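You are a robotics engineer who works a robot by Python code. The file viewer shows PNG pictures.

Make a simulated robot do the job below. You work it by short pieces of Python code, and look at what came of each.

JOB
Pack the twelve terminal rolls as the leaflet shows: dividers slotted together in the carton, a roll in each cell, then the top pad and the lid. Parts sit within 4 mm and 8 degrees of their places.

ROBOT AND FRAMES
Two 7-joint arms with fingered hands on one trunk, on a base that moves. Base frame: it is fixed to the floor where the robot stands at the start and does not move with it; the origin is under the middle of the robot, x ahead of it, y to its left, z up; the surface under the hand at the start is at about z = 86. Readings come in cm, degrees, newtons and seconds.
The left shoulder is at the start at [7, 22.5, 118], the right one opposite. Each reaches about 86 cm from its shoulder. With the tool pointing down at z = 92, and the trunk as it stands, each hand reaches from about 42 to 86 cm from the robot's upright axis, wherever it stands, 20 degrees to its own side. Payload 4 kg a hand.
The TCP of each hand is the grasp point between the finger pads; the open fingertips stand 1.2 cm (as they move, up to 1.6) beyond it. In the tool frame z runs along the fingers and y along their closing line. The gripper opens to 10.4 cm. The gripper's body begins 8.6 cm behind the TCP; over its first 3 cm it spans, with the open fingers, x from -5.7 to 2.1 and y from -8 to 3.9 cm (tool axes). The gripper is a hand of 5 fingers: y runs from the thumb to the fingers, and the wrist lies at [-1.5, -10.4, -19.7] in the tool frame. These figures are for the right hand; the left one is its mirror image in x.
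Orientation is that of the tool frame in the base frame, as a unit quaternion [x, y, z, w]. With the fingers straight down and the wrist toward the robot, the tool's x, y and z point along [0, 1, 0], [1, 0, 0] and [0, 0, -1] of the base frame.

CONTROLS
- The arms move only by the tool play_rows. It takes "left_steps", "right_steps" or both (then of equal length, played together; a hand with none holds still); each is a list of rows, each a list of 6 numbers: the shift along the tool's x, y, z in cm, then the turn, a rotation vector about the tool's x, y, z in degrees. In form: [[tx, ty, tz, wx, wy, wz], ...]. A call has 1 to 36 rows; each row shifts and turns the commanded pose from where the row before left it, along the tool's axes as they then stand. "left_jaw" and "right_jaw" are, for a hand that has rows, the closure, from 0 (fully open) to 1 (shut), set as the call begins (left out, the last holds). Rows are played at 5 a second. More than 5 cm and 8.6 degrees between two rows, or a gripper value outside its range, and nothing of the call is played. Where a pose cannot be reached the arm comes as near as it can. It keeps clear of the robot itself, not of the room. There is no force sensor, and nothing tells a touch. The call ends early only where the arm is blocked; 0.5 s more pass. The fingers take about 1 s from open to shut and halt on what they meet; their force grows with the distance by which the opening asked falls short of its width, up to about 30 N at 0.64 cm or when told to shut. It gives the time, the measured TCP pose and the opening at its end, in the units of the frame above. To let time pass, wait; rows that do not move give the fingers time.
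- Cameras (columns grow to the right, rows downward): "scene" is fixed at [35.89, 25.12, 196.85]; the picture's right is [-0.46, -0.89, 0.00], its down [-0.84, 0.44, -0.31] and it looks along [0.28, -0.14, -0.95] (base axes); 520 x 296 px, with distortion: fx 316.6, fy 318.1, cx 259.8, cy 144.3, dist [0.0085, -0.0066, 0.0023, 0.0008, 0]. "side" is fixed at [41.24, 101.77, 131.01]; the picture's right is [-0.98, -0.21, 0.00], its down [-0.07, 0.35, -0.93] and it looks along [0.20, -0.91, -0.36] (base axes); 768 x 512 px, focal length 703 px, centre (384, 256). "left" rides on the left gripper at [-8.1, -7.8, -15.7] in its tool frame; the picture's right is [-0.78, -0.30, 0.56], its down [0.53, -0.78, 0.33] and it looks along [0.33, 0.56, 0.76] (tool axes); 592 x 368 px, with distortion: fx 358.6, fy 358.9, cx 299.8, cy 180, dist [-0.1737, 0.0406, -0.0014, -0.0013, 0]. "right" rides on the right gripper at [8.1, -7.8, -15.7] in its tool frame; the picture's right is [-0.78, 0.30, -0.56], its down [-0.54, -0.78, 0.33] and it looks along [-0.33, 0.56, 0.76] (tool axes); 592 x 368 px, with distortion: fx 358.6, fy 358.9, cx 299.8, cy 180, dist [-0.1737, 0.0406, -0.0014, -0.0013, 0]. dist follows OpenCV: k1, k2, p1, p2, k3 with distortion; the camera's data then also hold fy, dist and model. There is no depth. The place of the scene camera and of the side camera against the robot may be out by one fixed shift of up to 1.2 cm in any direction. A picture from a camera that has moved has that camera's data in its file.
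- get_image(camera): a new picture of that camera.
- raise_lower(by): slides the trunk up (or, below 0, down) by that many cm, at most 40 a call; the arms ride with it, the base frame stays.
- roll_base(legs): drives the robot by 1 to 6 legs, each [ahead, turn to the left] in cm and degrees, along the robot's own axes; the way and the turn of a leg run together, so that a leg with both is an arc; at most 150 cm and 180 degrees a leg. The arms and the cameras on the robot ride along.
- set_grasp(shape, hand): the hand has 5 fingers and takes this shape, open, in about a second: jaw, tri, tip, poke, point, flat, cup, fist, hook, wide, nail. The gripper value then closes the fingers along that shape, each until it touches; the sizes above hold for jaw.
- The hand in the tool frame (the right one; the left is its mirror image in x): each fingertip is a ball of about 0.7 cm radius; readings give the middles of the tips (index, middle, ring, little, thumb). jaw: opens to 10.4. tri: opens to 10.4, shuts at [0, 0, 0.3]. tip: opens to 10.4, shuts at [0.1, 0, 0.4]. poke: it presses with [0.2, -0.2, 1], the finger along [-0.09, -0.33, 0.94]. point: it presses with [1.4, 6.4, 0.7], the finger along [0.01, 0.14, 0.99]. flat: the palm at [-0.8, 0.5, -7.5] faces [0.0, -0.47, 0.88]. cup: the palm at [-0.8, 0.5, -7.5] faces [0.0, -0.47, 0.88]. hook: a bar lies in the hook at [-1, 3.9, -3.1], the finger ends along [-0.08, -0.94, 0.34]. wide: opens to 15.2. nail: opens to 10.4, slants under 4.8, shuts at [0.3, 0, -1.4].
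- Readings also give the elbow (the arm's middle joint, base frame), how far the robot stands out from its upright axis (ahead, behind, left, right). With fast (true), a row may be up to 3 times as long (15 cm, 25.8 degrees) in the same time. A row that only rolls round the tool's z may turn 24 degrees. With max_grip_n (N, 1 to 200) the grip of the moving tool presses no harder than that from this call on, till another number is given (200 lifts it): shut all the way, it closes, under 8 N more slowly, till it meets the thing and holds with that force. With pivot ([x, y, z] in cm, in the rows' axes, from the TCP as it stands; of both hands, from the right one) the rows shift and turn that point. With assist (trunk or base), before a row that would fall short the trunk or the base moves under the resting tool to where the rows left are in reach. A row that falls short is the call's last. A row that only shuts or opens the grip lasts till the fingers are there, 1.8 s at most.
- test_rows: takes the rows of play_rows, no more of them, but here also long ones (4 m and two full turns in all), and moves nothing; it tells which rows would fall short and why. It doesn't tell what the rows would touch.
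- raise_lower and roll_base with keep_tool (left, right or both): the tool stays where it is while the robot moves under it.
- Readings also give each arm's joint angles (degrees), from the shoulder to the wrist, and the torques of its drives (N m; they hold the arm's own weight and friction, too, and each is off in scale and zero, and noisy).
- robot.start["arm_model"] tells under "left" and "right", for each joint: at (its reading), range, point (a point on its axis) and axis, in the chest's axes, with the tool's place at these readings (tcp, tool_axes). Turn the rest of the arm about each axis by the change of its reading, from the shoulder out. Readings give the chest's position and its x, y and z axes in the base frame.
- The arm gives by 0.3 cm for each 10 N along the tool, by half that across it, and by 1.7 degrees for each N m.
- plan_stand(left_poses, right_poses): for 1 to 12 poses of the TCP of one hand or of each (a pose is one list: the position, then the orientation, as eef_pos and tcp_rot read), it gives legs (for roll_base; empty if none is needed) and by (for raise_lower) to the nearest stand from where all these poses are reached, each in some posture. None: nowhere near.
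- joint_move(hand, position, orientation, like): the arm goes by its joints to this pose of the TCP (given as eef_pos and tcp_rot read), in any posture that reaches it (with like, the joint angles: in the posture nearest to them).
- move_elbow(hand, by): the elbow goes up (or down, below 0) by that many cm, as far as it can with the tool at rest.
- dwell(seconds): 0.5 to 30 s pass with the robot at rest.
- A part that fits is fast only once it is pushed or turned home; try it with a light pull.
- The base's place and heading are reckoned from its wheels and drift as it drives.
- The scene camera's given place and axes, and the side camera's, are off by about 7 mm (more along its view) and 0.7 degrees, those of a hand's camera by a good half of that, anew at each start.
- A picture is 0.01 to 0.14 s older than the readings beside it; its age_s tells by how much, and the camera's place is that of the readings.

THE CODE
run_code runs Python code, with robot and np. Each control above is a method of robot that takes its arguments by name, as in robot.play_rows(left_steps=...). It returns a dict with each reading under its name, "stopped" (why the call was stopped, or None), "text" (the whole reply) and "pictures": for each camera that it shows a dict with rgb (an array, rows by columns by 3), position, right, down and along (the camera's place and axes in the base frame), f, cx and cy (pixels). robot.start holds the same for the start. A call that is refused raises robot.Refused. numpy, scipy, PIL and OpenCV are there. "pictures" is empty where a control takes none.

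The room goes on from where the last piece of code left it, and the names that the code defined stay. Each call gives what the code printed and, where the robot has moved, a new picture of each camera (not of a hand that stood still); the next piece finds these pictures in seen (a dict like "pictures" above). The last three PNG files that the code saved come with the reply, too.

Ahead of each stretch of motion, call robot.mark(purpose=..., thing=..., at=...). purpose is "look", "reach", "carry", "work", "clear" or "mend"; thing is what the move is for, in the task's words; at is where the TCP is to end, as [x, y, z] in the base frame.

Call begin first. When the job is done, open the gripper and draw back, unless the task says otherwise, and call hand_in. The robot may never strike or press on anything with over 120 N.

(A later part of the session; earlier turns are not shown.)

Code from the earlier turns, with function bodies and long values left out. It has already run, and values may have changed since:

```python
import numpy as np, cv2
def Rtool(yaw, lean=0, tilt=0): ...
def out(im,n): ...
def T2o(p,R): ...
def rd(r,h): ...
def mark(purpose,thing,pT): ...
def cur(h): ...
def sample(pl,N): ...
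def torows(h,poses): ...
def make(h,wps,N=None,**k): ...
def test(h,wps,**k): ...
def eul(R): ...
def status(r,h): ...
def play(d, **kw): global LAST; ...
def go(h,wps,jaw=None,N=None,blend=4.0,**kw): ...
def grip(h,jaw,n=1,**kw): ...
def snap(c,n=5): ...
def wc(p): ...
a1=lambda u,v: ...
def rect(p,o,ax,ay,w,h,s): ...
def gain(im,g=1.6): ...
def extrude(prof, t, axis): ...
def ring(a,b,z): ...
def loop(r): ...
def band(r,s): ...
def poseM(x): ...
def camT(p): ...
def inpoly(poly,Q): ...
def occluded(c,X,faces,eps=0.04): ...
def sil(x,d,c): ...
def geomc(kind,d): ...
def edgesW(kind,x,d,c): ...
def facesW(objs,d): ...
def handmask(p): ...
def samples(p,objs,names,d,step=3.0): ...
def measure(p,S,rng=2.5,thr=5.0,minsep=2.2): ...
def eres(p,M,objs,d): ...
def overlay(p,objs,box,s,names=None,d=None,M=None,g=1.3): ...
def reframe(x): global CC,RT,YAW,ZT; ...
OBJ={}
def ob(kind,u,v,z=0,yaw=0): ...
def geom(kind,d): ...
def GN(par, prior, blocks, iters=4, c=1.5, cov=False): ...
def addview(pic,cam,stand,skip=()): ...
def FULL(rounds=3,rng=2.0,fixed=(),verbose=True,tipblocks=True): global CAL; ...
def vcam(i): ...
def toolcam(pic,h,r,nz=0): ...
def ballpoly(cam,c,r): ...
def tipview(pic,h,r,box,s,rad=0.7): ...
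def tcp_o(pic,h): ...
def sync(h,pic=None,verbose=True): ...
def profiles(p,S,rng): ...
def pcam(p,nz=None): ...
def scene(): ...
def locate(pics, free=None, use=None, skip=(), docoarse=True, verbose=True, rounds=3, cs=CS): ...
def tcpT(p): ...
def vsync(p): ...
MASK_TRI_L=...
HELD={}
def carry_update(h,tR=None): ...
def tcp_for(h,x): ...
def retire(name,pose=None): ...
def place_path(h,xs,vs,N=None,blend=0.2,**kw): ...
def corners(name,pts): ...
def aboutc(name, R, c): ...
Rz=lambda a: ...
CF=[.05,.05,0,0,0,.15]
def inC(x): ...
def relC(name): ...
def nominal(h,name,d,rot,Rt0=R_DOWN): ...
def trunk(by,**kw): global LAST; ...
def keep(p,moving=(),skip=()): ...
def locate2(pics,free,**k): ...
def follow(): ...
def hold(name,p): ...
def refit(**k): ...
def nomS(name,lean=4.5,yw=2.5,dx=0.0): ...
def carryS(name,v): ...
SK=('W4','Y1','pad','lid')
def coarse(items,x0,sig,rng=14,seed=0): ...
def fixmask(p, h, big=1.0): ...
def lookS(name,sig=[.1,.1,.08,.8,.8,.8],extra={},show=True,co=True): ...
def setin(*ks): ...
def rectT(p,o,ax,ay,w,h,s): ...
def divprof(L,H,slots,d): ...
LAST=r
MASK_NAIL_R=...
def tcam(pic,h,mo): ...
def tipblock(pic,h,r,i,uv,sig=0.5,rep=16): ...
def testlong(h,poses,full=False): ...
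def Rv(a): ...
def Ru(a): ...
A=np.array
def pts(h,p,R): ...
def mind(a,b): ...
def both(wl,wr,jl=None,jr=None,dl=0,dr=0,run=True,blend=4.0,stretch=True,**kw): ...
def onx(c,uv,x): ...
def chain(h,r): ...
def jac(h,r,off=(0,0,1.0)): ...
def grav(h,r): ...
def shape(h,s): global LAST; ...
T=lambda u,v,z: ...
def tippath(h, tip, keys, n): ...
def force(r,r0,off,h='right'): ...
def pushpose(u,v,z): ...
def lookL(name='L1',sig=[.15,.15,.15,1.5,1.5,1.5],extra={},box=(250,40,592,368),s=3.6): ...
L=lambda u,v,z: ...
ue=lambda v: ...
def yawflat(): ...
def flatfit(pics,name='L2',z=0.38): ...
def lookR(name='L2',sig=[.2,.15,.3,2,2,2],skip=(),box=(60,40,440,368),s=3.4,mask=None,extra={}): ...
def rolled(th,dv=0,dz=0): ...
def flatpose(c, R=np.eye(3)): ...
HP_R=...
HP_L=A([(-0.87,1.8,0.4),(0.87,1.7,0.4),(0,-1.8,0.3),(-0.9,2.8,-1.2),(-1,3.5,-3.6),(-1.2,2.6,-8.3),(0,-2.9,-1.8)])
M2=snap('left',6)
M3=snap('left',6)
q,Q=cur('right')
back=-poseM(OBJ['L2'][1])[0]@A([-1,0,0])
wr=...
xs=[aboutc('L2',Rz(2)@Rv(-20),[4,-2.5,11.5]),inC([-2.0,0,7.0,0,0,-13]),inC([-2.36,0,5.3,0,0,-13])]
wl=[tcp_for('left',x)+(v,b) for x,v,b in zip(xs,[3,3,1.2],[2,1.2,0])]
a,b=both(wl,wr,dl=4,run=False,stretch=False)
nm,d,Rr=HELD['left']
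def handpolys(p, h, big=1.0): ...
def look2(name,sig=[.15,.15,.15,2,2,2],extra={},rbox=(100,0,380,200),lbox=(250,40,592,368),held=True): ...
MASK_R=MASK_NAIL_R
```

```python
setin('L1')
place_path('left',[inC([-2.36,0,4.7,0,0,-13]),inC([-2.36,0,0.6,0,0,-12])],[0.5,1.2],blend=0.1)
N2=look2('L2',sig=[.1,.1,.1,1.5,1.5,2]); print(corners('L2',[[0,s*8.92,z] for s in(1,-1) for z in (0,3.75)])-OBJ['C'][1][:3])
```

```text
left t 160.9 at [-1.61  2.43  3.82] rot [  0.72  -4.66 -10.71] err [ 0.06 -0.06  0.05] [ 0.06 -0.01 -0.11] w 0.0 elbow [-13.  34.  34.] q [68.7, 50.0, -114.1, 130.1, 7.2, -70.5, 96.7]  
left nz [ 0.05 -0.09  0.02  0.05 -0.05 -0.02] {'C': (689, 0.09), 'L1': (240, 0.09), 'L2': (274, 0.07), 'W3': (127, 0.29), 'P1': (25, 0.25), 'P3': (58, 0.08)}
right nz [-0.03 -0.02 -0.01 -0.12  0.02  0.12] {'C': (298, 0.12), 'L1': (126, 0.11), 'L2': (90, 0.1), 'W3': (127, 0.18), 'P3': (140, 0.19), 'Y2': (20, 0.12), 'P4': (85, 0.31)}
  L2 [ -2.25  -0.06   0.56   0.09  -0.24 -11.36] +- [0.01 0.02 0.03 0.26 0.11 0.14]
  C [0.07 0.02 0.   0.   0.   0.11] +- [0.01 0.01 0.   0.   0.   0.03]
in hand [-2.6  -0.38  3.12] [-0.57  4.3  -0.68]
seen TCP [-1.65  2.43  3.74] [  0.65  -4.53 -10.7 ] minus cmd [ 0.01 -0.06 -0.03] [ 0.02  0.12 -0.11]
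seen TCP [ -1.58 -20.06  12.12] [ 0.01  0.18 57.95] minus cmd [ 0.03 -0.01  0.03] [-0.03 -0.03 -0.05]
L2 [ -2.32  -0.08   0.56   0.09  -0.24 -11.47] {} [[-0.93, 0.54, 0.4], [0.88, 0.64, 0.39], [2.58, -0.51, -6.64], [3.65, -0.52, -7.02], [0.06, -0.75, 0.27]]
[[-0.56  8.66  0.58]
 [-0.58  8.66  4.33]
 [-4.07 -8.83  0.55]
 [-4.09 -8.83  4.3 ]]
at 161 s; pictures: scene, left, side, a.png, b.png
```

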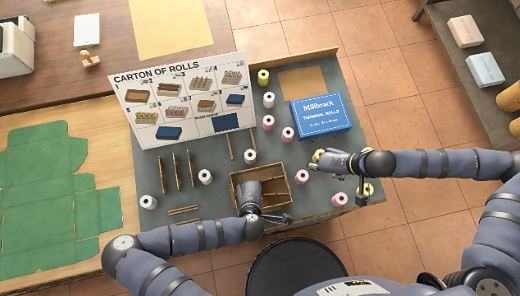

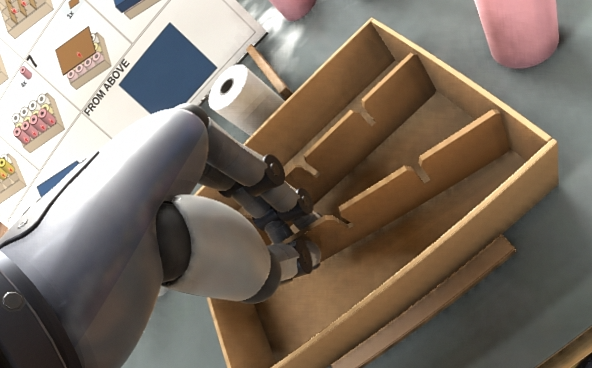

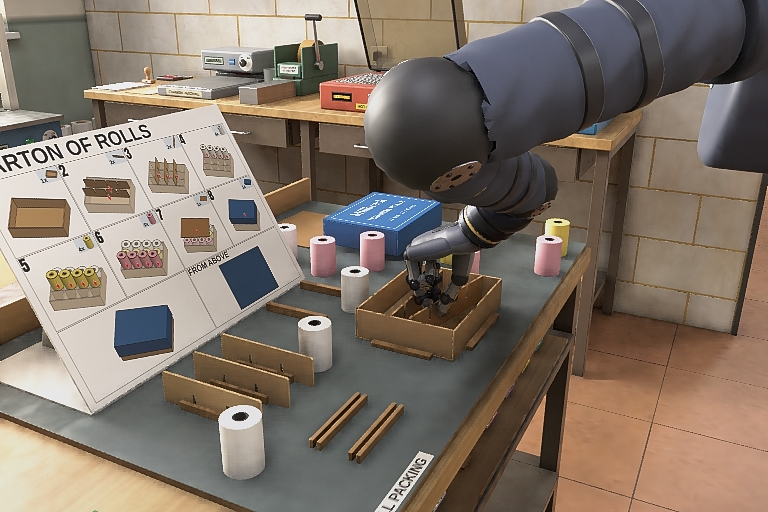

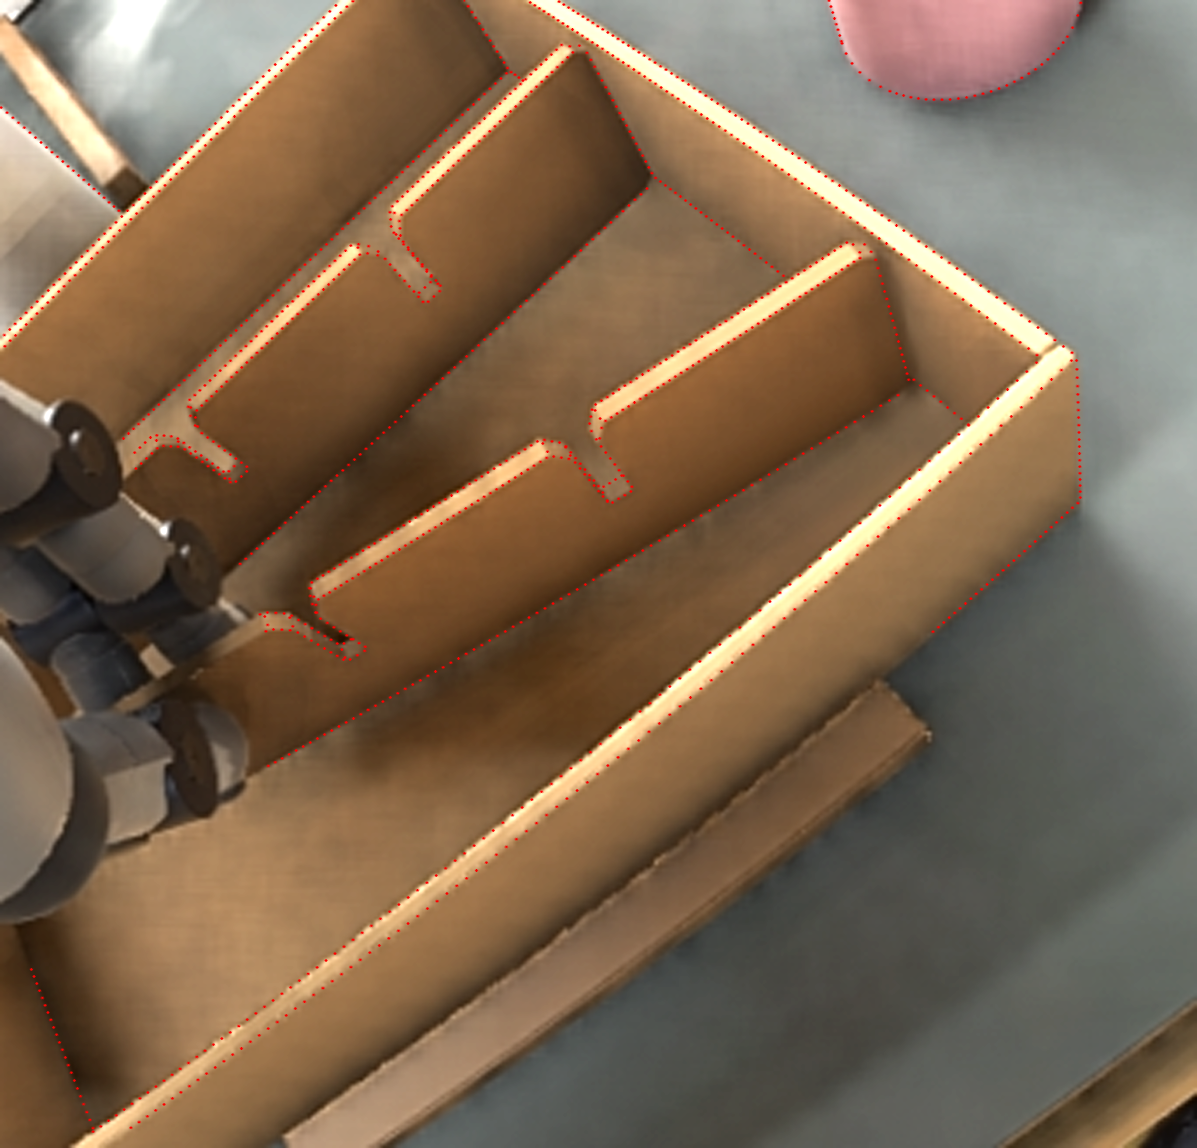

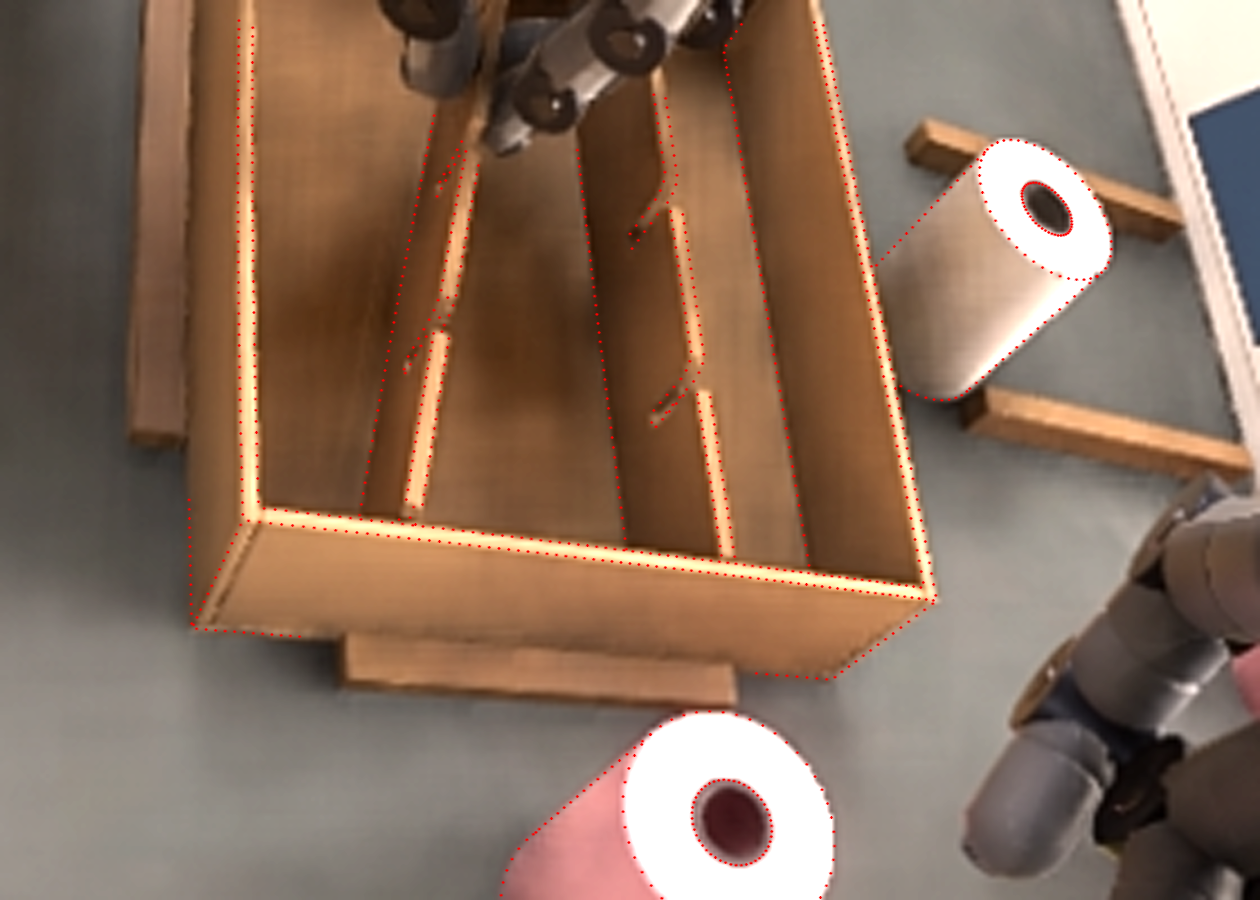

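```python
place_path('left',[inC([-2.36,0.02,0.48,0,0,-6]),inC([-2.36,0.01,0.4,0,0,0.2])],[0.4,0.2],blend=0.1,N=5)
N3=look2('L2',sig=[.1,.1,.1,1.5,1.5,2],extra={'L1':[.05,.05,0,0,.3,.3]}); print(corners('L2',[[0,s*8.92,z] for s in(1,-1) for z in (0,3.75)])-OBJ['C'][1][:3])
```

```text
left t 162.4 at [-2.21  2.48  3.67] rot [ 0.32 -4.04  1.18] err [-0.01 -0.11  0.1 ] [-0.23  0.26  0.19] w 0.0 elbow [-13.  33.  32.] q [64.8, 46.2, -110.3, 130.4, 9.2, -82.7, 104.6]  
left nz [-0.05 -0.1   0.03 -0.01  0.03 -0.  ] {'C': (780, 0.1), 'L1': (250, 0.07), 'L2': (278, 0.08), 'W3': (134, 0.21), 'P3': (67, 0.16)}
right nz [-0.03 -0.    0.   -0.11  0.03  0.13] {'C': (304, 0.1), 'L1': (135, 0.1), 'L2': (97, 0.1), 'W3': (129, 0.16), 'P3': (140, 0.22), 'Y2': (20, 0.15), 'P4': (85, 0.31)}
  L2 [-2.39 -0.06  0.51 -0.2   0.37 -1.94] +- [0.02 0.01 0.03 0.23 0.12 0.13]
  C [ 0.08 -0.01  0.    0.    0.    0.06] +- [0.01 0.01 0.   0.   0.   0.04]
  L1 [ 2.27 -0.04  0.24 -0.    0.36  0.34] +- [0.01 0.01 0.   0.   0.12 0.07]
in hand [-2.57 -0.5   3.14] [-0.68  4.44 -3.05]
seen TCP [-2.16  2.5   3.69] [ 0.38 -4.08  1.11] minus cmd [ 0.04 -0.1   0.13] [-0.17  0.22  0.13]
seen TCP [ -1.57 -20.04  12.1 ] [ 0.03  0.19 57.96] minus cmd [ 0.    0.01 -0.02] [0.01 0.01 0.  ]
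L2 [-2.46 -0.05  0.51 -0.2   0.38 -1.99] {'L1': array([ 2.19, -0.03,  0.24, -0.  ,  0.36,  0.28])} [[-0.93, 0.54, 0.4], [0.88, 0.64, 0.39], [2.58, -0.51, -6.64], [3.65, -0.52, -7.02], [0.06, -0.75, 0.27]]
[[-2.16  8.86  0.48]
 [-2.14  8.87  4.23]
 [-2.76 -8.97  0.55]
 [-2.74 -8.95  4.3 ]]
at 162 s; pictures: scene, left, side, a.png, b.png
```

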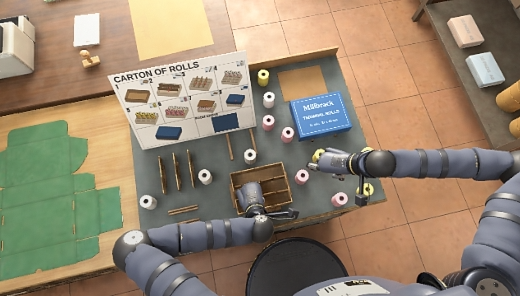

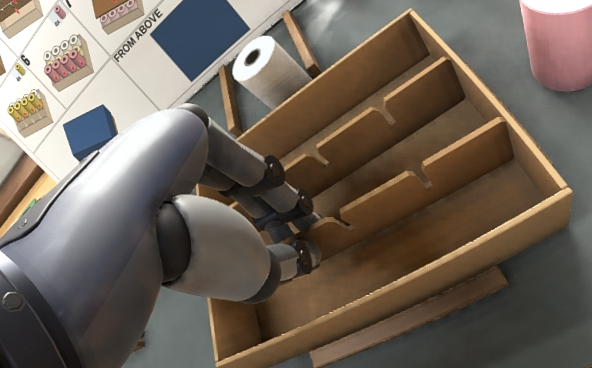

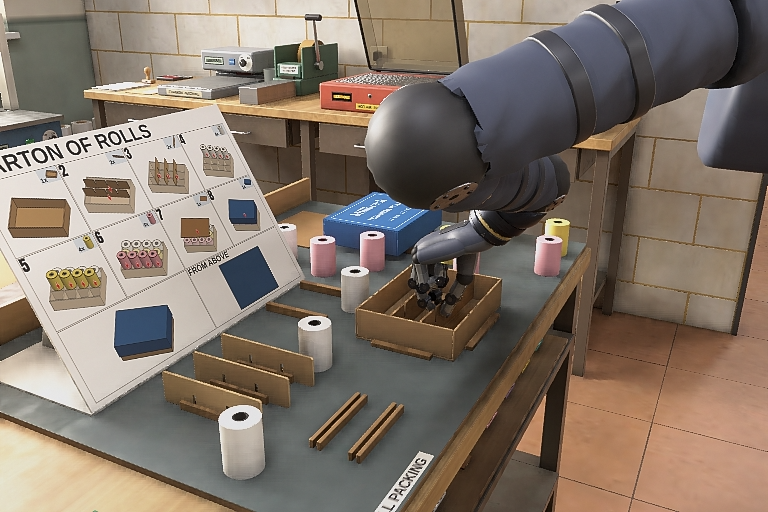

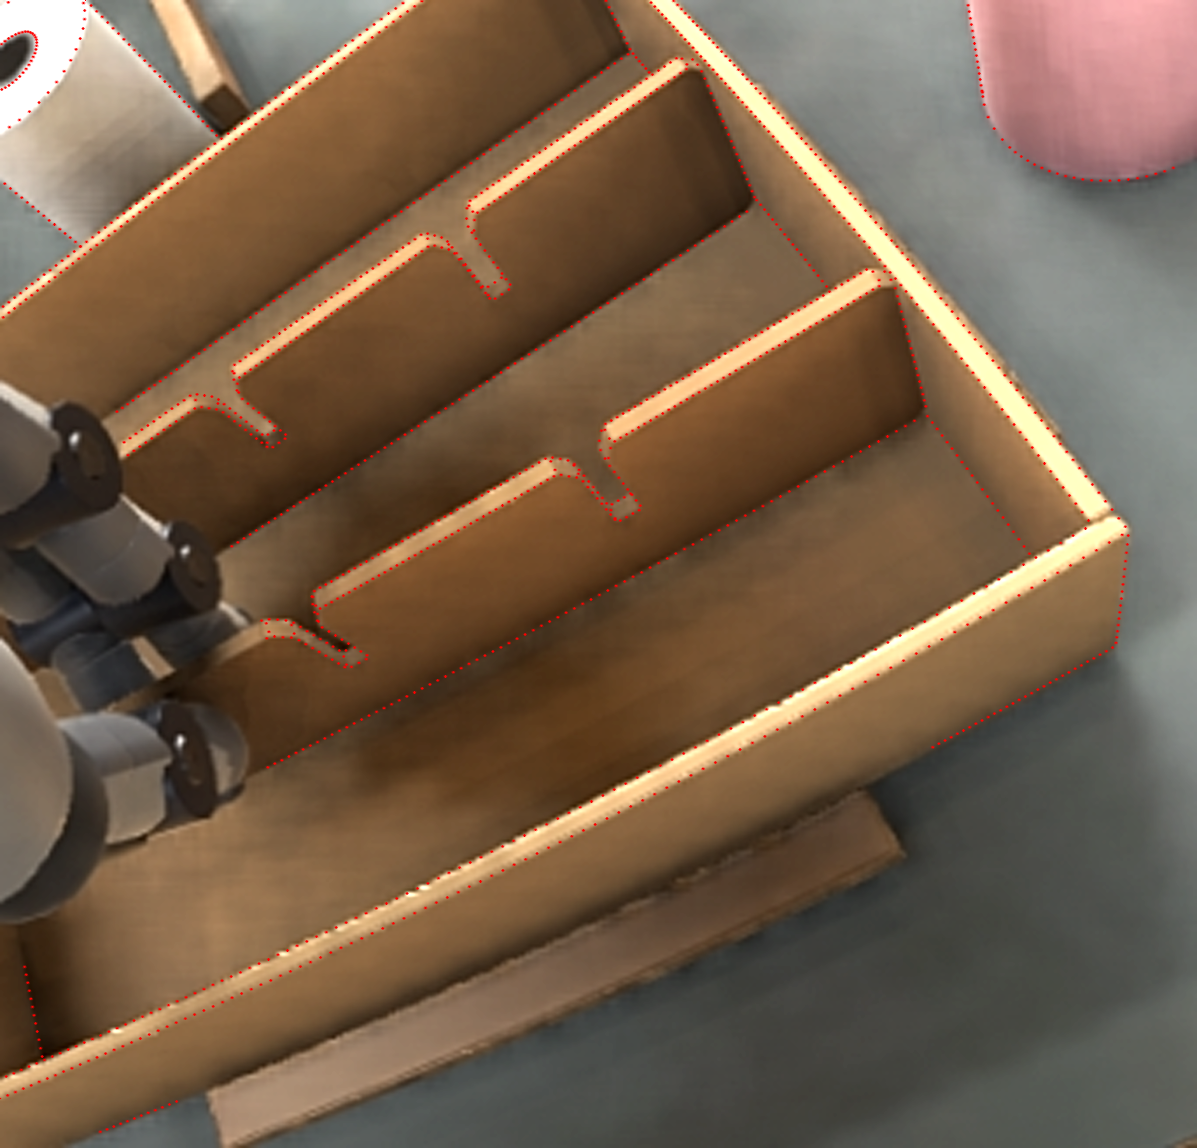

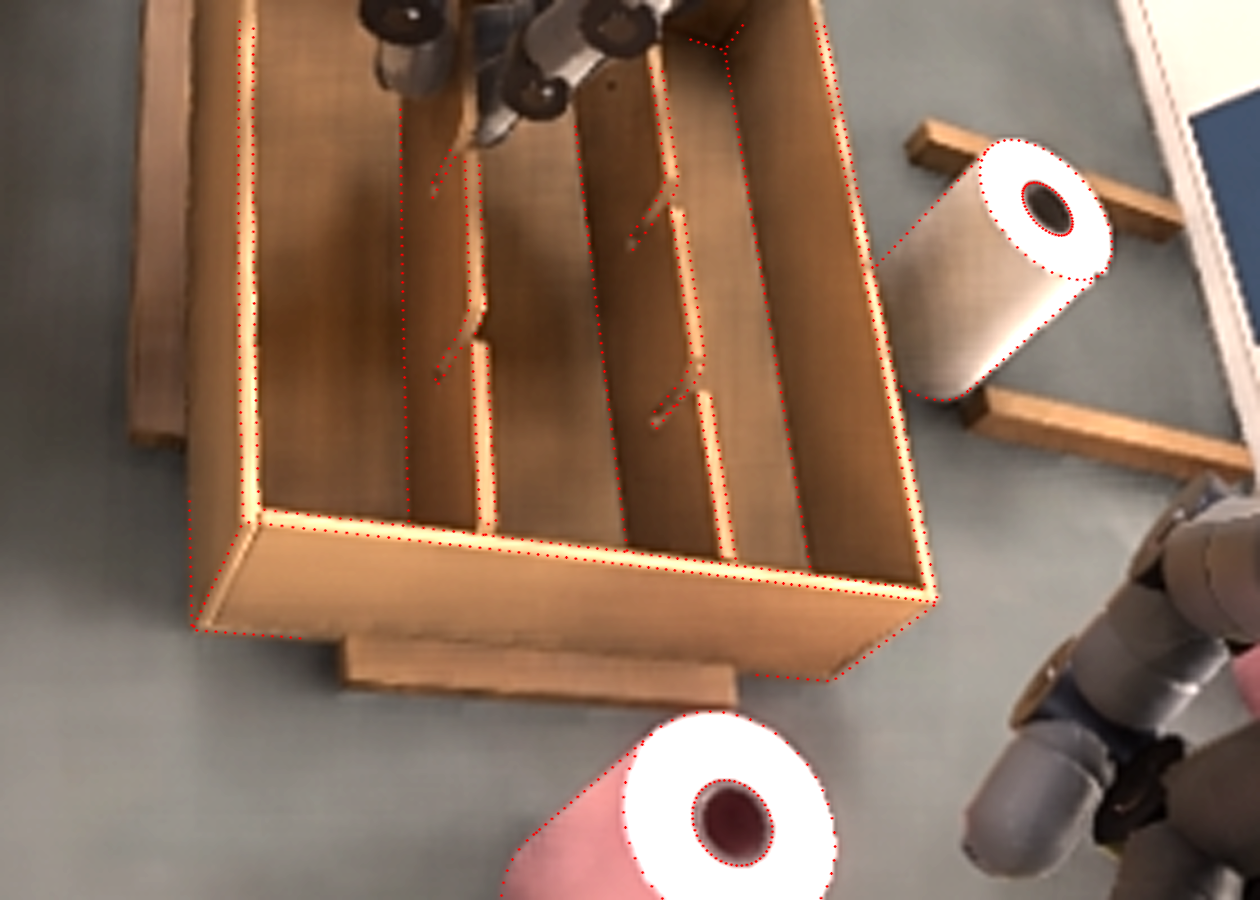

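```python
place_path('left',[inC([-2.44,0.03,0.48,0,0.2,-1.7]),inC([-2.39,0.02,0.38,0,0,-0.5])],[0.1,0.1],blend=0.0,N=3)
N4=look2('L2',sig=[.1,.1,.1,1.5,1.5,2]); print(corners('L2',[[0,s*8.92,z] for s in(1,-1) for z in (0,3.75)])-OBJ['C'][1][:3])
```

```text
left t 163.2 at [-2.16  2.58  3.64] rot [ 0.72 -4.41  2.38] err [0.01 0.02 0.07] [ 0.15  0.06 -0.2 ] w 0.0 elbow [-12.  33.  32.] q [64.2, 45.7, -110.1, 130.2, 8.8, -84.2, 105.5]  
left nz [-0.01  0.04 -0.03  0.04  0.03  0.02] {'C': (791, 0.1), 'L1': (260, 0.08), 'L2': (285, 0.08), 'W3': (135, 0.16), 'P3': (64, 0.18)}
right nz [-0.03  0.   -0.   -0.1   0.02  0.13] {'C': (301, 0.11), 'L1': (135, 0.1), 'L2': (97, 0.13), 'W3': (128, 0.16), 'P3': (141, 0.2), 'Y2': (20, 0.11), 'P4': (86, 0.27)}
  L2 [-2.34 -0.06  0.4  -0.37  0.99 -0.8 ] +- [0.01 0.01 0.03 0.24 0.12 0.14]
  C [ 0.08 -0.01  0.    0.    0.    0.03] +- [0.   0.   0.   0.   0.   0.03]
in hand [-2.61 -0.54  3.13] [-1.07  5.41 -3.11]
seen TCP [-2.15  2.53  3.59] [ 0.6  -4.44  2.3 ] minus cmd [ 0.02 -0.03  0.02] [ 0.03  0.02 -0.29]
seen TCP [ -1.58 -20.07  12.1 ] [ 0.04  0.17 57.96] minus cmd [-0.01 -0.03  0.  ] [ 0.02  0.   -0.  ]
L2 [-2.42 -0.05  0.4  -0.37  0.99 -0.82] {} [[-0.92, 0.51, 0.52], [0.8, 0.57, 0.39], [2.58, -0.51, -6.64], [3.65, -0.52, -7.02], [0.06, -0.75, 0.27]]
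[[-2.3   8.87  0.34]
 [-2.23  8.89  4.09]
 [-2.55 -8.97  0.46]
 [-2.48 -8.95  4.21]]
at 163 s; pictures: scene, side, a.png, b.png
```

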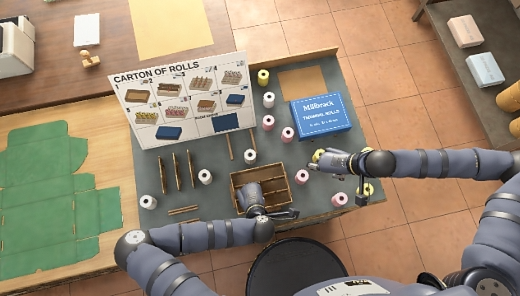

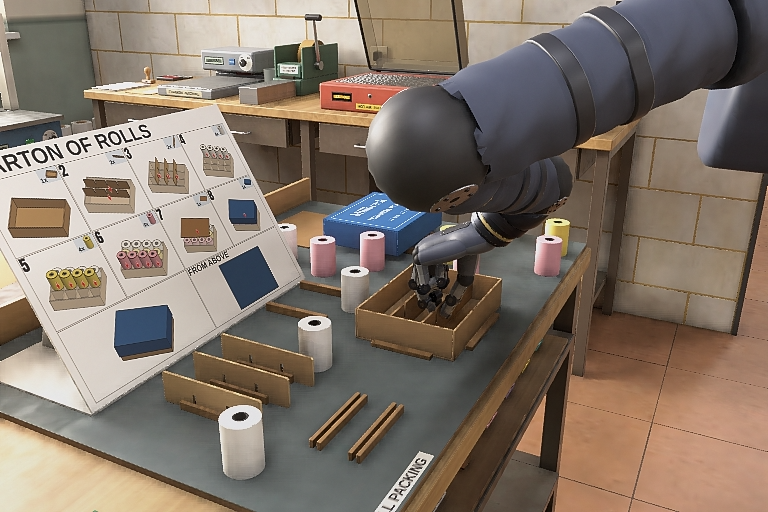

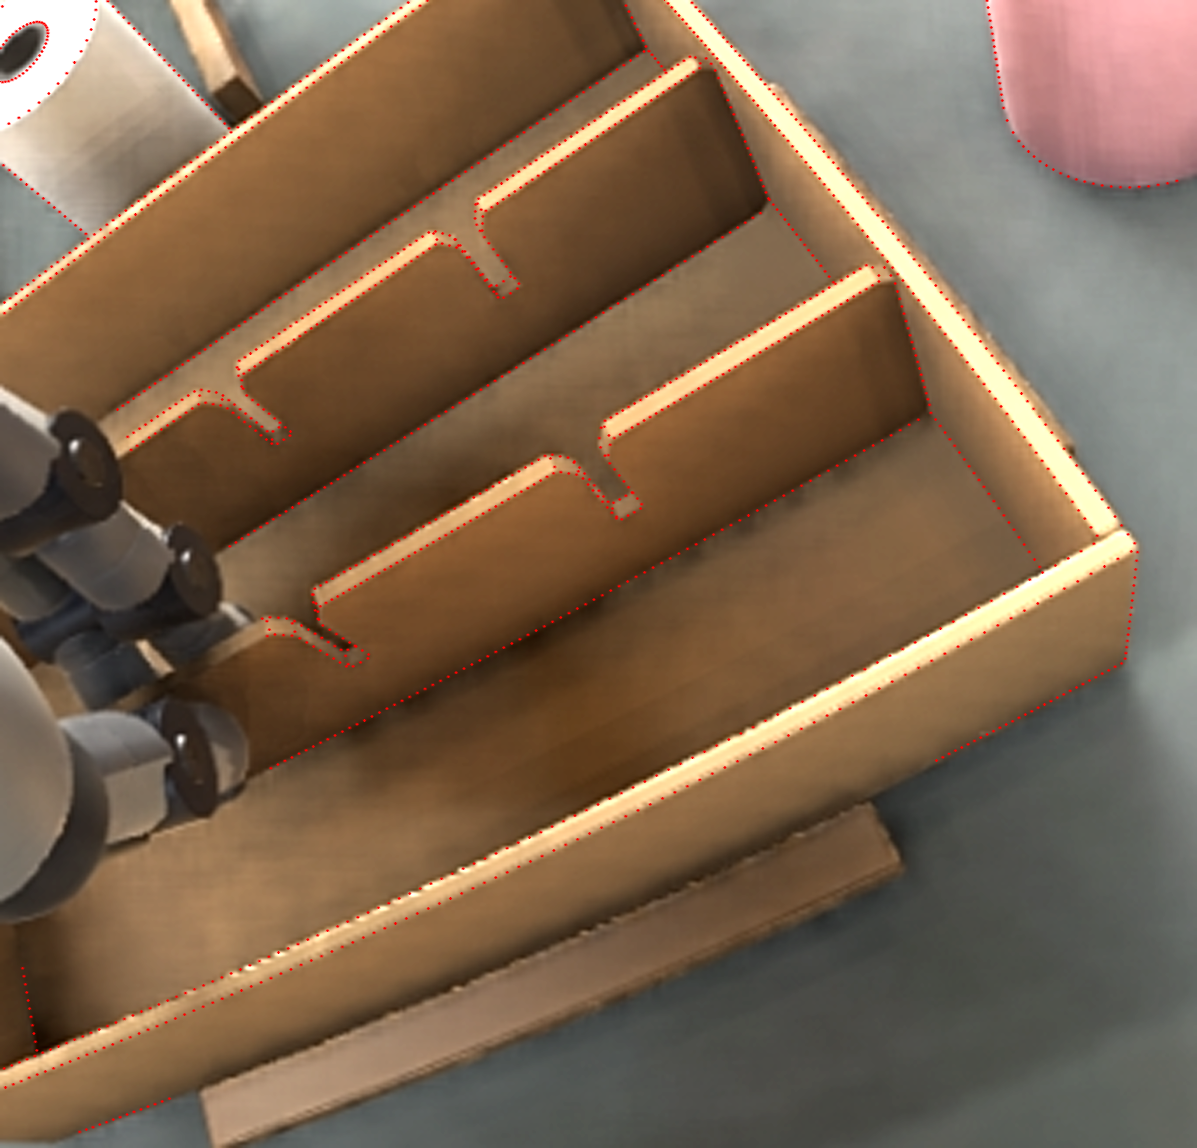

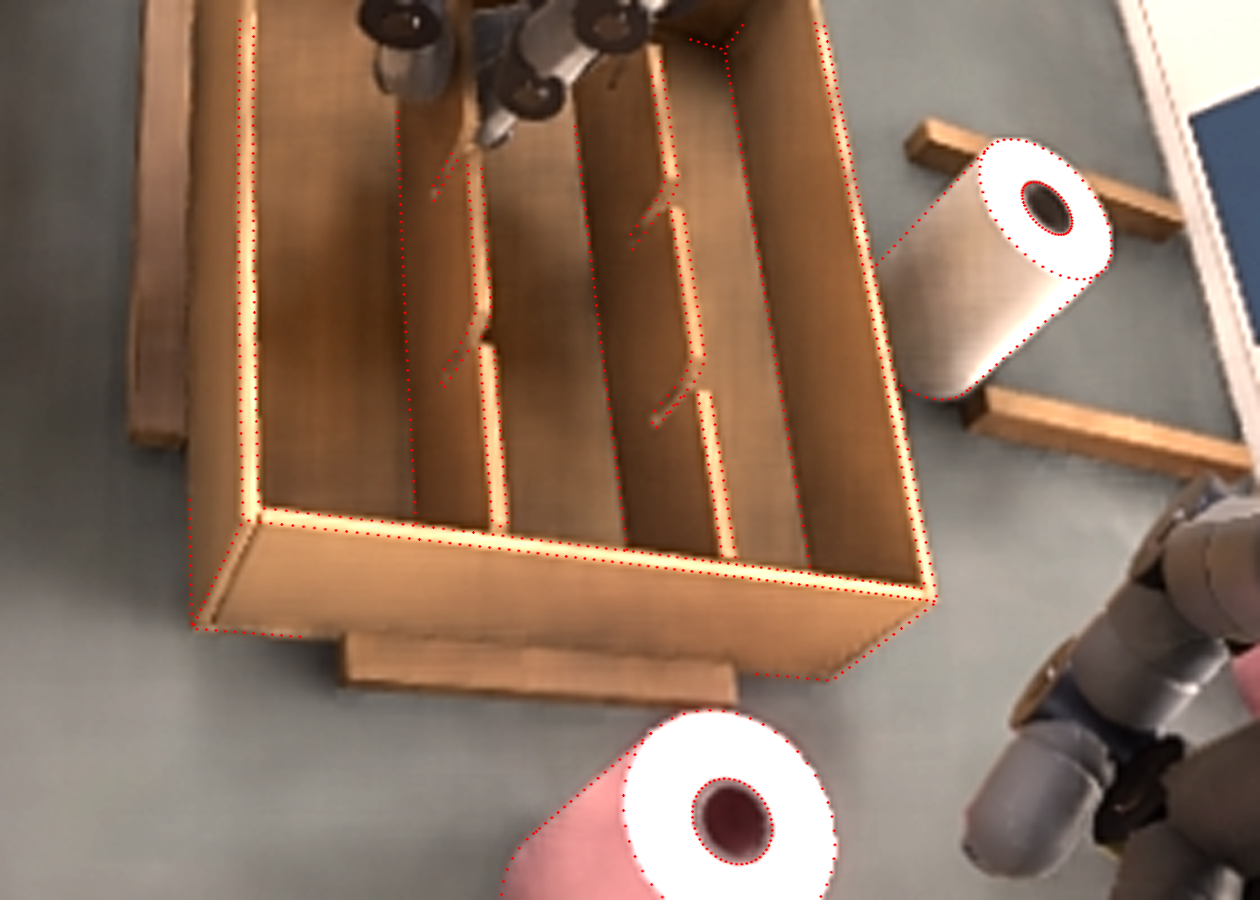

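```python
place_path('left',[inC([-2.34,0.03,0.36,0.1,0.25,0.15]),inC([-2.33,0.02,0.18,0.2,0.25,0.15])],[0.1,0.15],blend=0.0,N=3)
grip('left',1.0,max_grip_n=3)
N5=look2('L2',sig=[.1,.1,.1,1.5,1.5,2]); print(corners('L2',[[0,s*8.92,z] for s in(1,-1) for z in (0,3.75)])-OBJ['C'][1][:3])
```

```text
left t 164.2 at [-2.15  2.58  3.48] rot [ 1.5  -5.23  3.24] err [-0.01  0.01  0.08] [ 0.36 -0.01  0.05] w 0.0 elbow [-12.  32.  32.] q [63.6, 44.6, -110.8, 129.5, 7.7, -85.9, 106.8]  
left t 164.8 at [-2.15  2.57  3.46] rot [ 1.5  -5.23  3.24] err [-0.   -0.    0.06] [ 0.36 -0.01  0.05] w 0.0 elbow [-12.  32.  32.] q [63.6, 44.5, -110.8, 129.5, 7.7, -85.9, 106.8]  
left nz [ 0.08  0.02 -0.03 -0.04  0.02 -0.02] {'C': (793, 0.11), 'L1': (261, 0.07), 'L2': (288, 0.1), 'W3': (133, 0.2), 'P3': (60, 0.17)}
right nz [-0.03 -0.    0.   -0.1   0.04  0.14] {'C': (300, 0.1), 'L1': (133, 0.11), 'L2': (96, 0.1), 'W3': (129, 0.16), 'P3': (141, 0.23), 'Y2': (20, 0.17), 'P4': (86, 0.32)}
  L2 [-2.19  0.02  0.25 -0.16  0.14  1.92] +- [0.02 0.01 0.03 0.26 0.12 0.16]
  C [ 0.08 -0.    0.    0.    0.    0.05] +- [0.   0.01 0.   0.   0.   0.03]
in hand [-2.65 -0.44  3.09] [-1.53  5.28 -1.41]
seen TCP [-2.18  2.6   3.42] [ 1.31 -5.15  3.28] minus cmd [-0.04  0.03  0.03] [0.16 0.06 0.07]
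seen TCP [ -1.59 -20.07  12.09] [ 0.05  0.16 57.96] minus cmd [-0.02  0.   -0.01] [ 0.01 -0.    0.  ]
L2 [-2.27  0.02  0.25 -0.16  0.14  1.87] {} [[-0.94, 0.6, 0.5], [0.91, 0.63, 0.35], [2.51, -0.48, -6.38], [3.66, -0.62, -6.97], [-0.02, -0.82, 0.4]]
[[-2.57  8.94  0.22]
 [-2.56  8.95  3.97]
 [-1.97 -8.89  0.27]
 [-1.96 -8.88  4.02]]
at 165 s; pictures: scene, side, a.png, b.png
```

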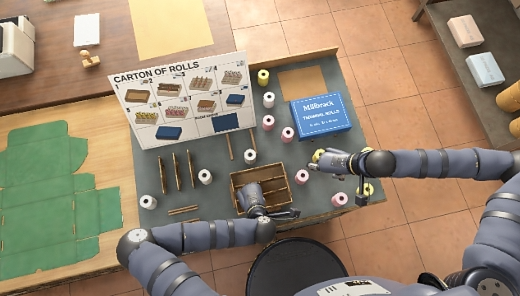

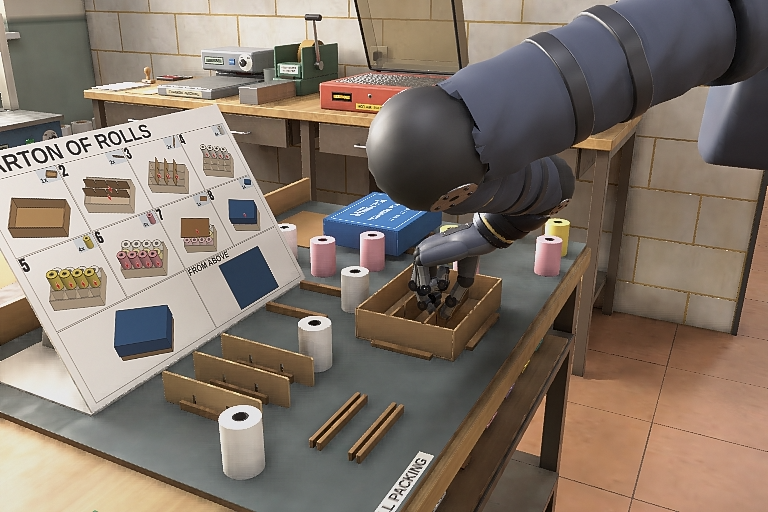

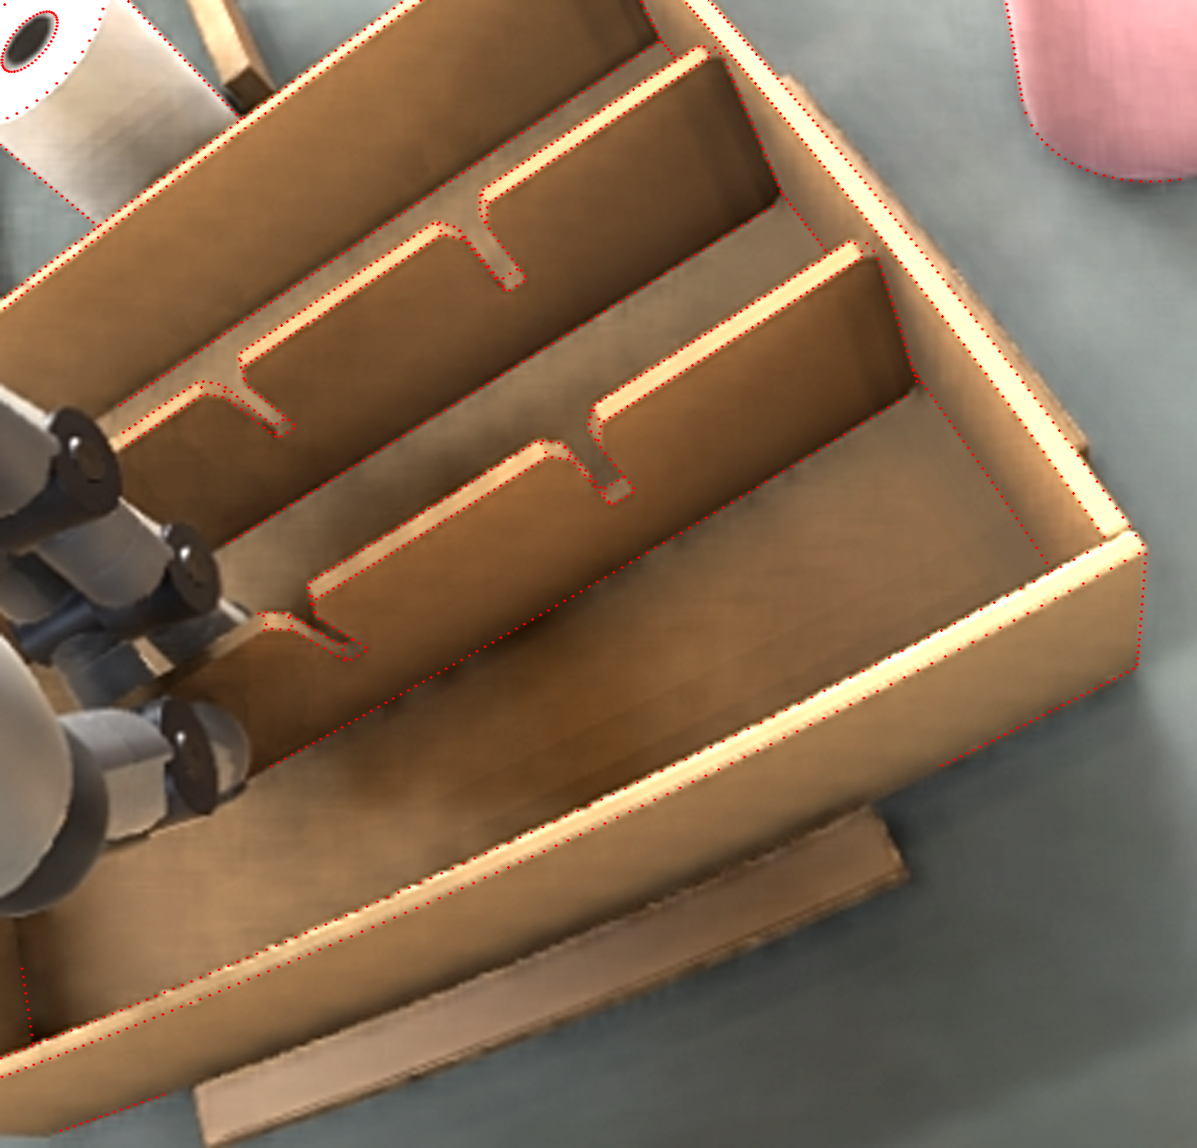

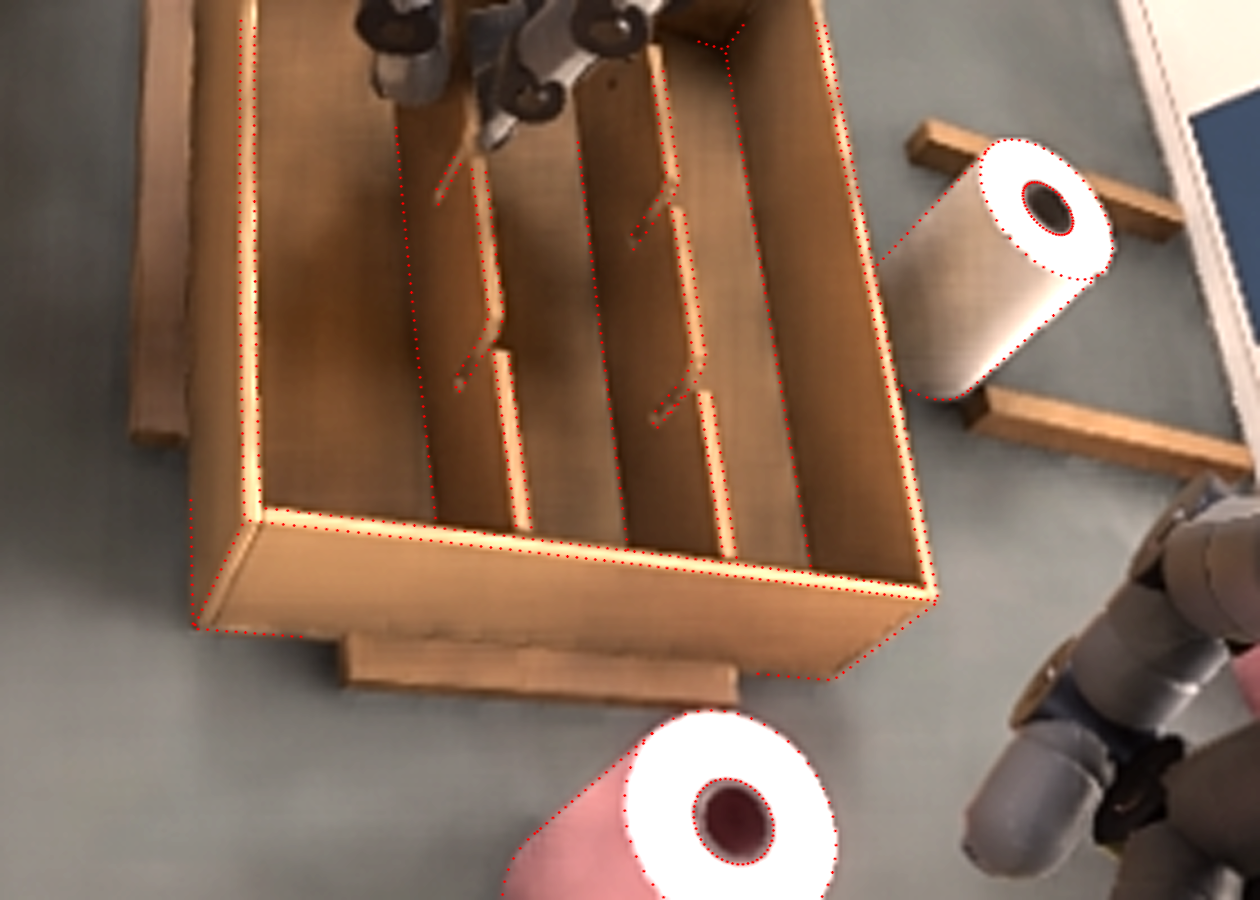

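```python
place_path('left',[inC([-2.28,0.01,0.36,0,0.2,1.6]),inC([-2.35,0.0,0.36,0,0.25,0.2]),inC([-2.35,0.0,0.22,0,0.25,0.2])],[0.12,0.12,0.12],blend=0.0,N=4)
N6=look2('L2',sig=[.1,.1,.1,1.5,1.5,2]); print(corners('L2',[[0,s*8.92,z] for s in(1,-1) for z in (0,3.75)])-OBJ['C'][1][:3])
```

```text
left t 165.9 at [-2.17  2.59  3.46] rot [ 1.32 -5.32  2.1 ] err [0.01 0.02 0.05] [-0.14 -0.27  0.49] w 0.0 elbow [-13.  32.  32.] q [63.8, 44.9, -111.1, 129.5, 7.4, -84.7, 105.9]  
left nz [ 0.09 -0.03 -0.12 -0.04  0.03  0.02] {'C': (790, 0.1), 'L1': (259, 0.07), 'L2': (290, 0.1), 'W3': (133, 0.16), 'P3': (57, 0.2)}
right nz [-0.03  0.    0.   -0.1   0.04  0.14] {'C': (302, 0.11), 'L1': (131, 0.13), 'L2': (98, 0.1), 'W3': (127, 0.15), 'P3': (141, 0.19), 'Y2': (20, 0.11), 'P4': (86, 0.3)}
  L2 [-2.22 -0.04  0.25 -0.1  -0.69  0.36] +- [0.02 0.01 0.03 0.24 0.12 0.14]
  C [ 0.08 -0.    0.    0.    0.    0.01] +- [0.   0.01 0.   0.   0.   0.03]
in hand [-2.67 -0.43  3.08] [-1.57  4.43 -1.69]
seen TCP [-2.17  2.56  3.41] [ 1.38 -5.14  2.  ] minus cmd [ 0.02 -0.01  0.01] [-0.09 -0.09  0.39]
seen TCP [ -1.58 -20.08  12.1 ] [ 0.02  0.15 57.94] minus cmd [ 0.02 -0.01  0.01] [-0.   -0.03 -0.01]
L2 [-2.3  -0.04  0.25 -0.1  -0.69  0.35] {} [[-0.97, 0.59, 0.49], [0.79, 0.55, 0.43], [2.51, -0.49, -6.05], [3.65, -0.75, -6.73], [0.0, -0.83, 0.34]]
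[[-2.36  8.88  0.23]
 [-2.4   8.89  3.98]
 [-2.25 -8.96  0.26]
 [-2.29 -8.95  4.01]]
at 166 s; pictures: scene, side, a.png, b.png
```

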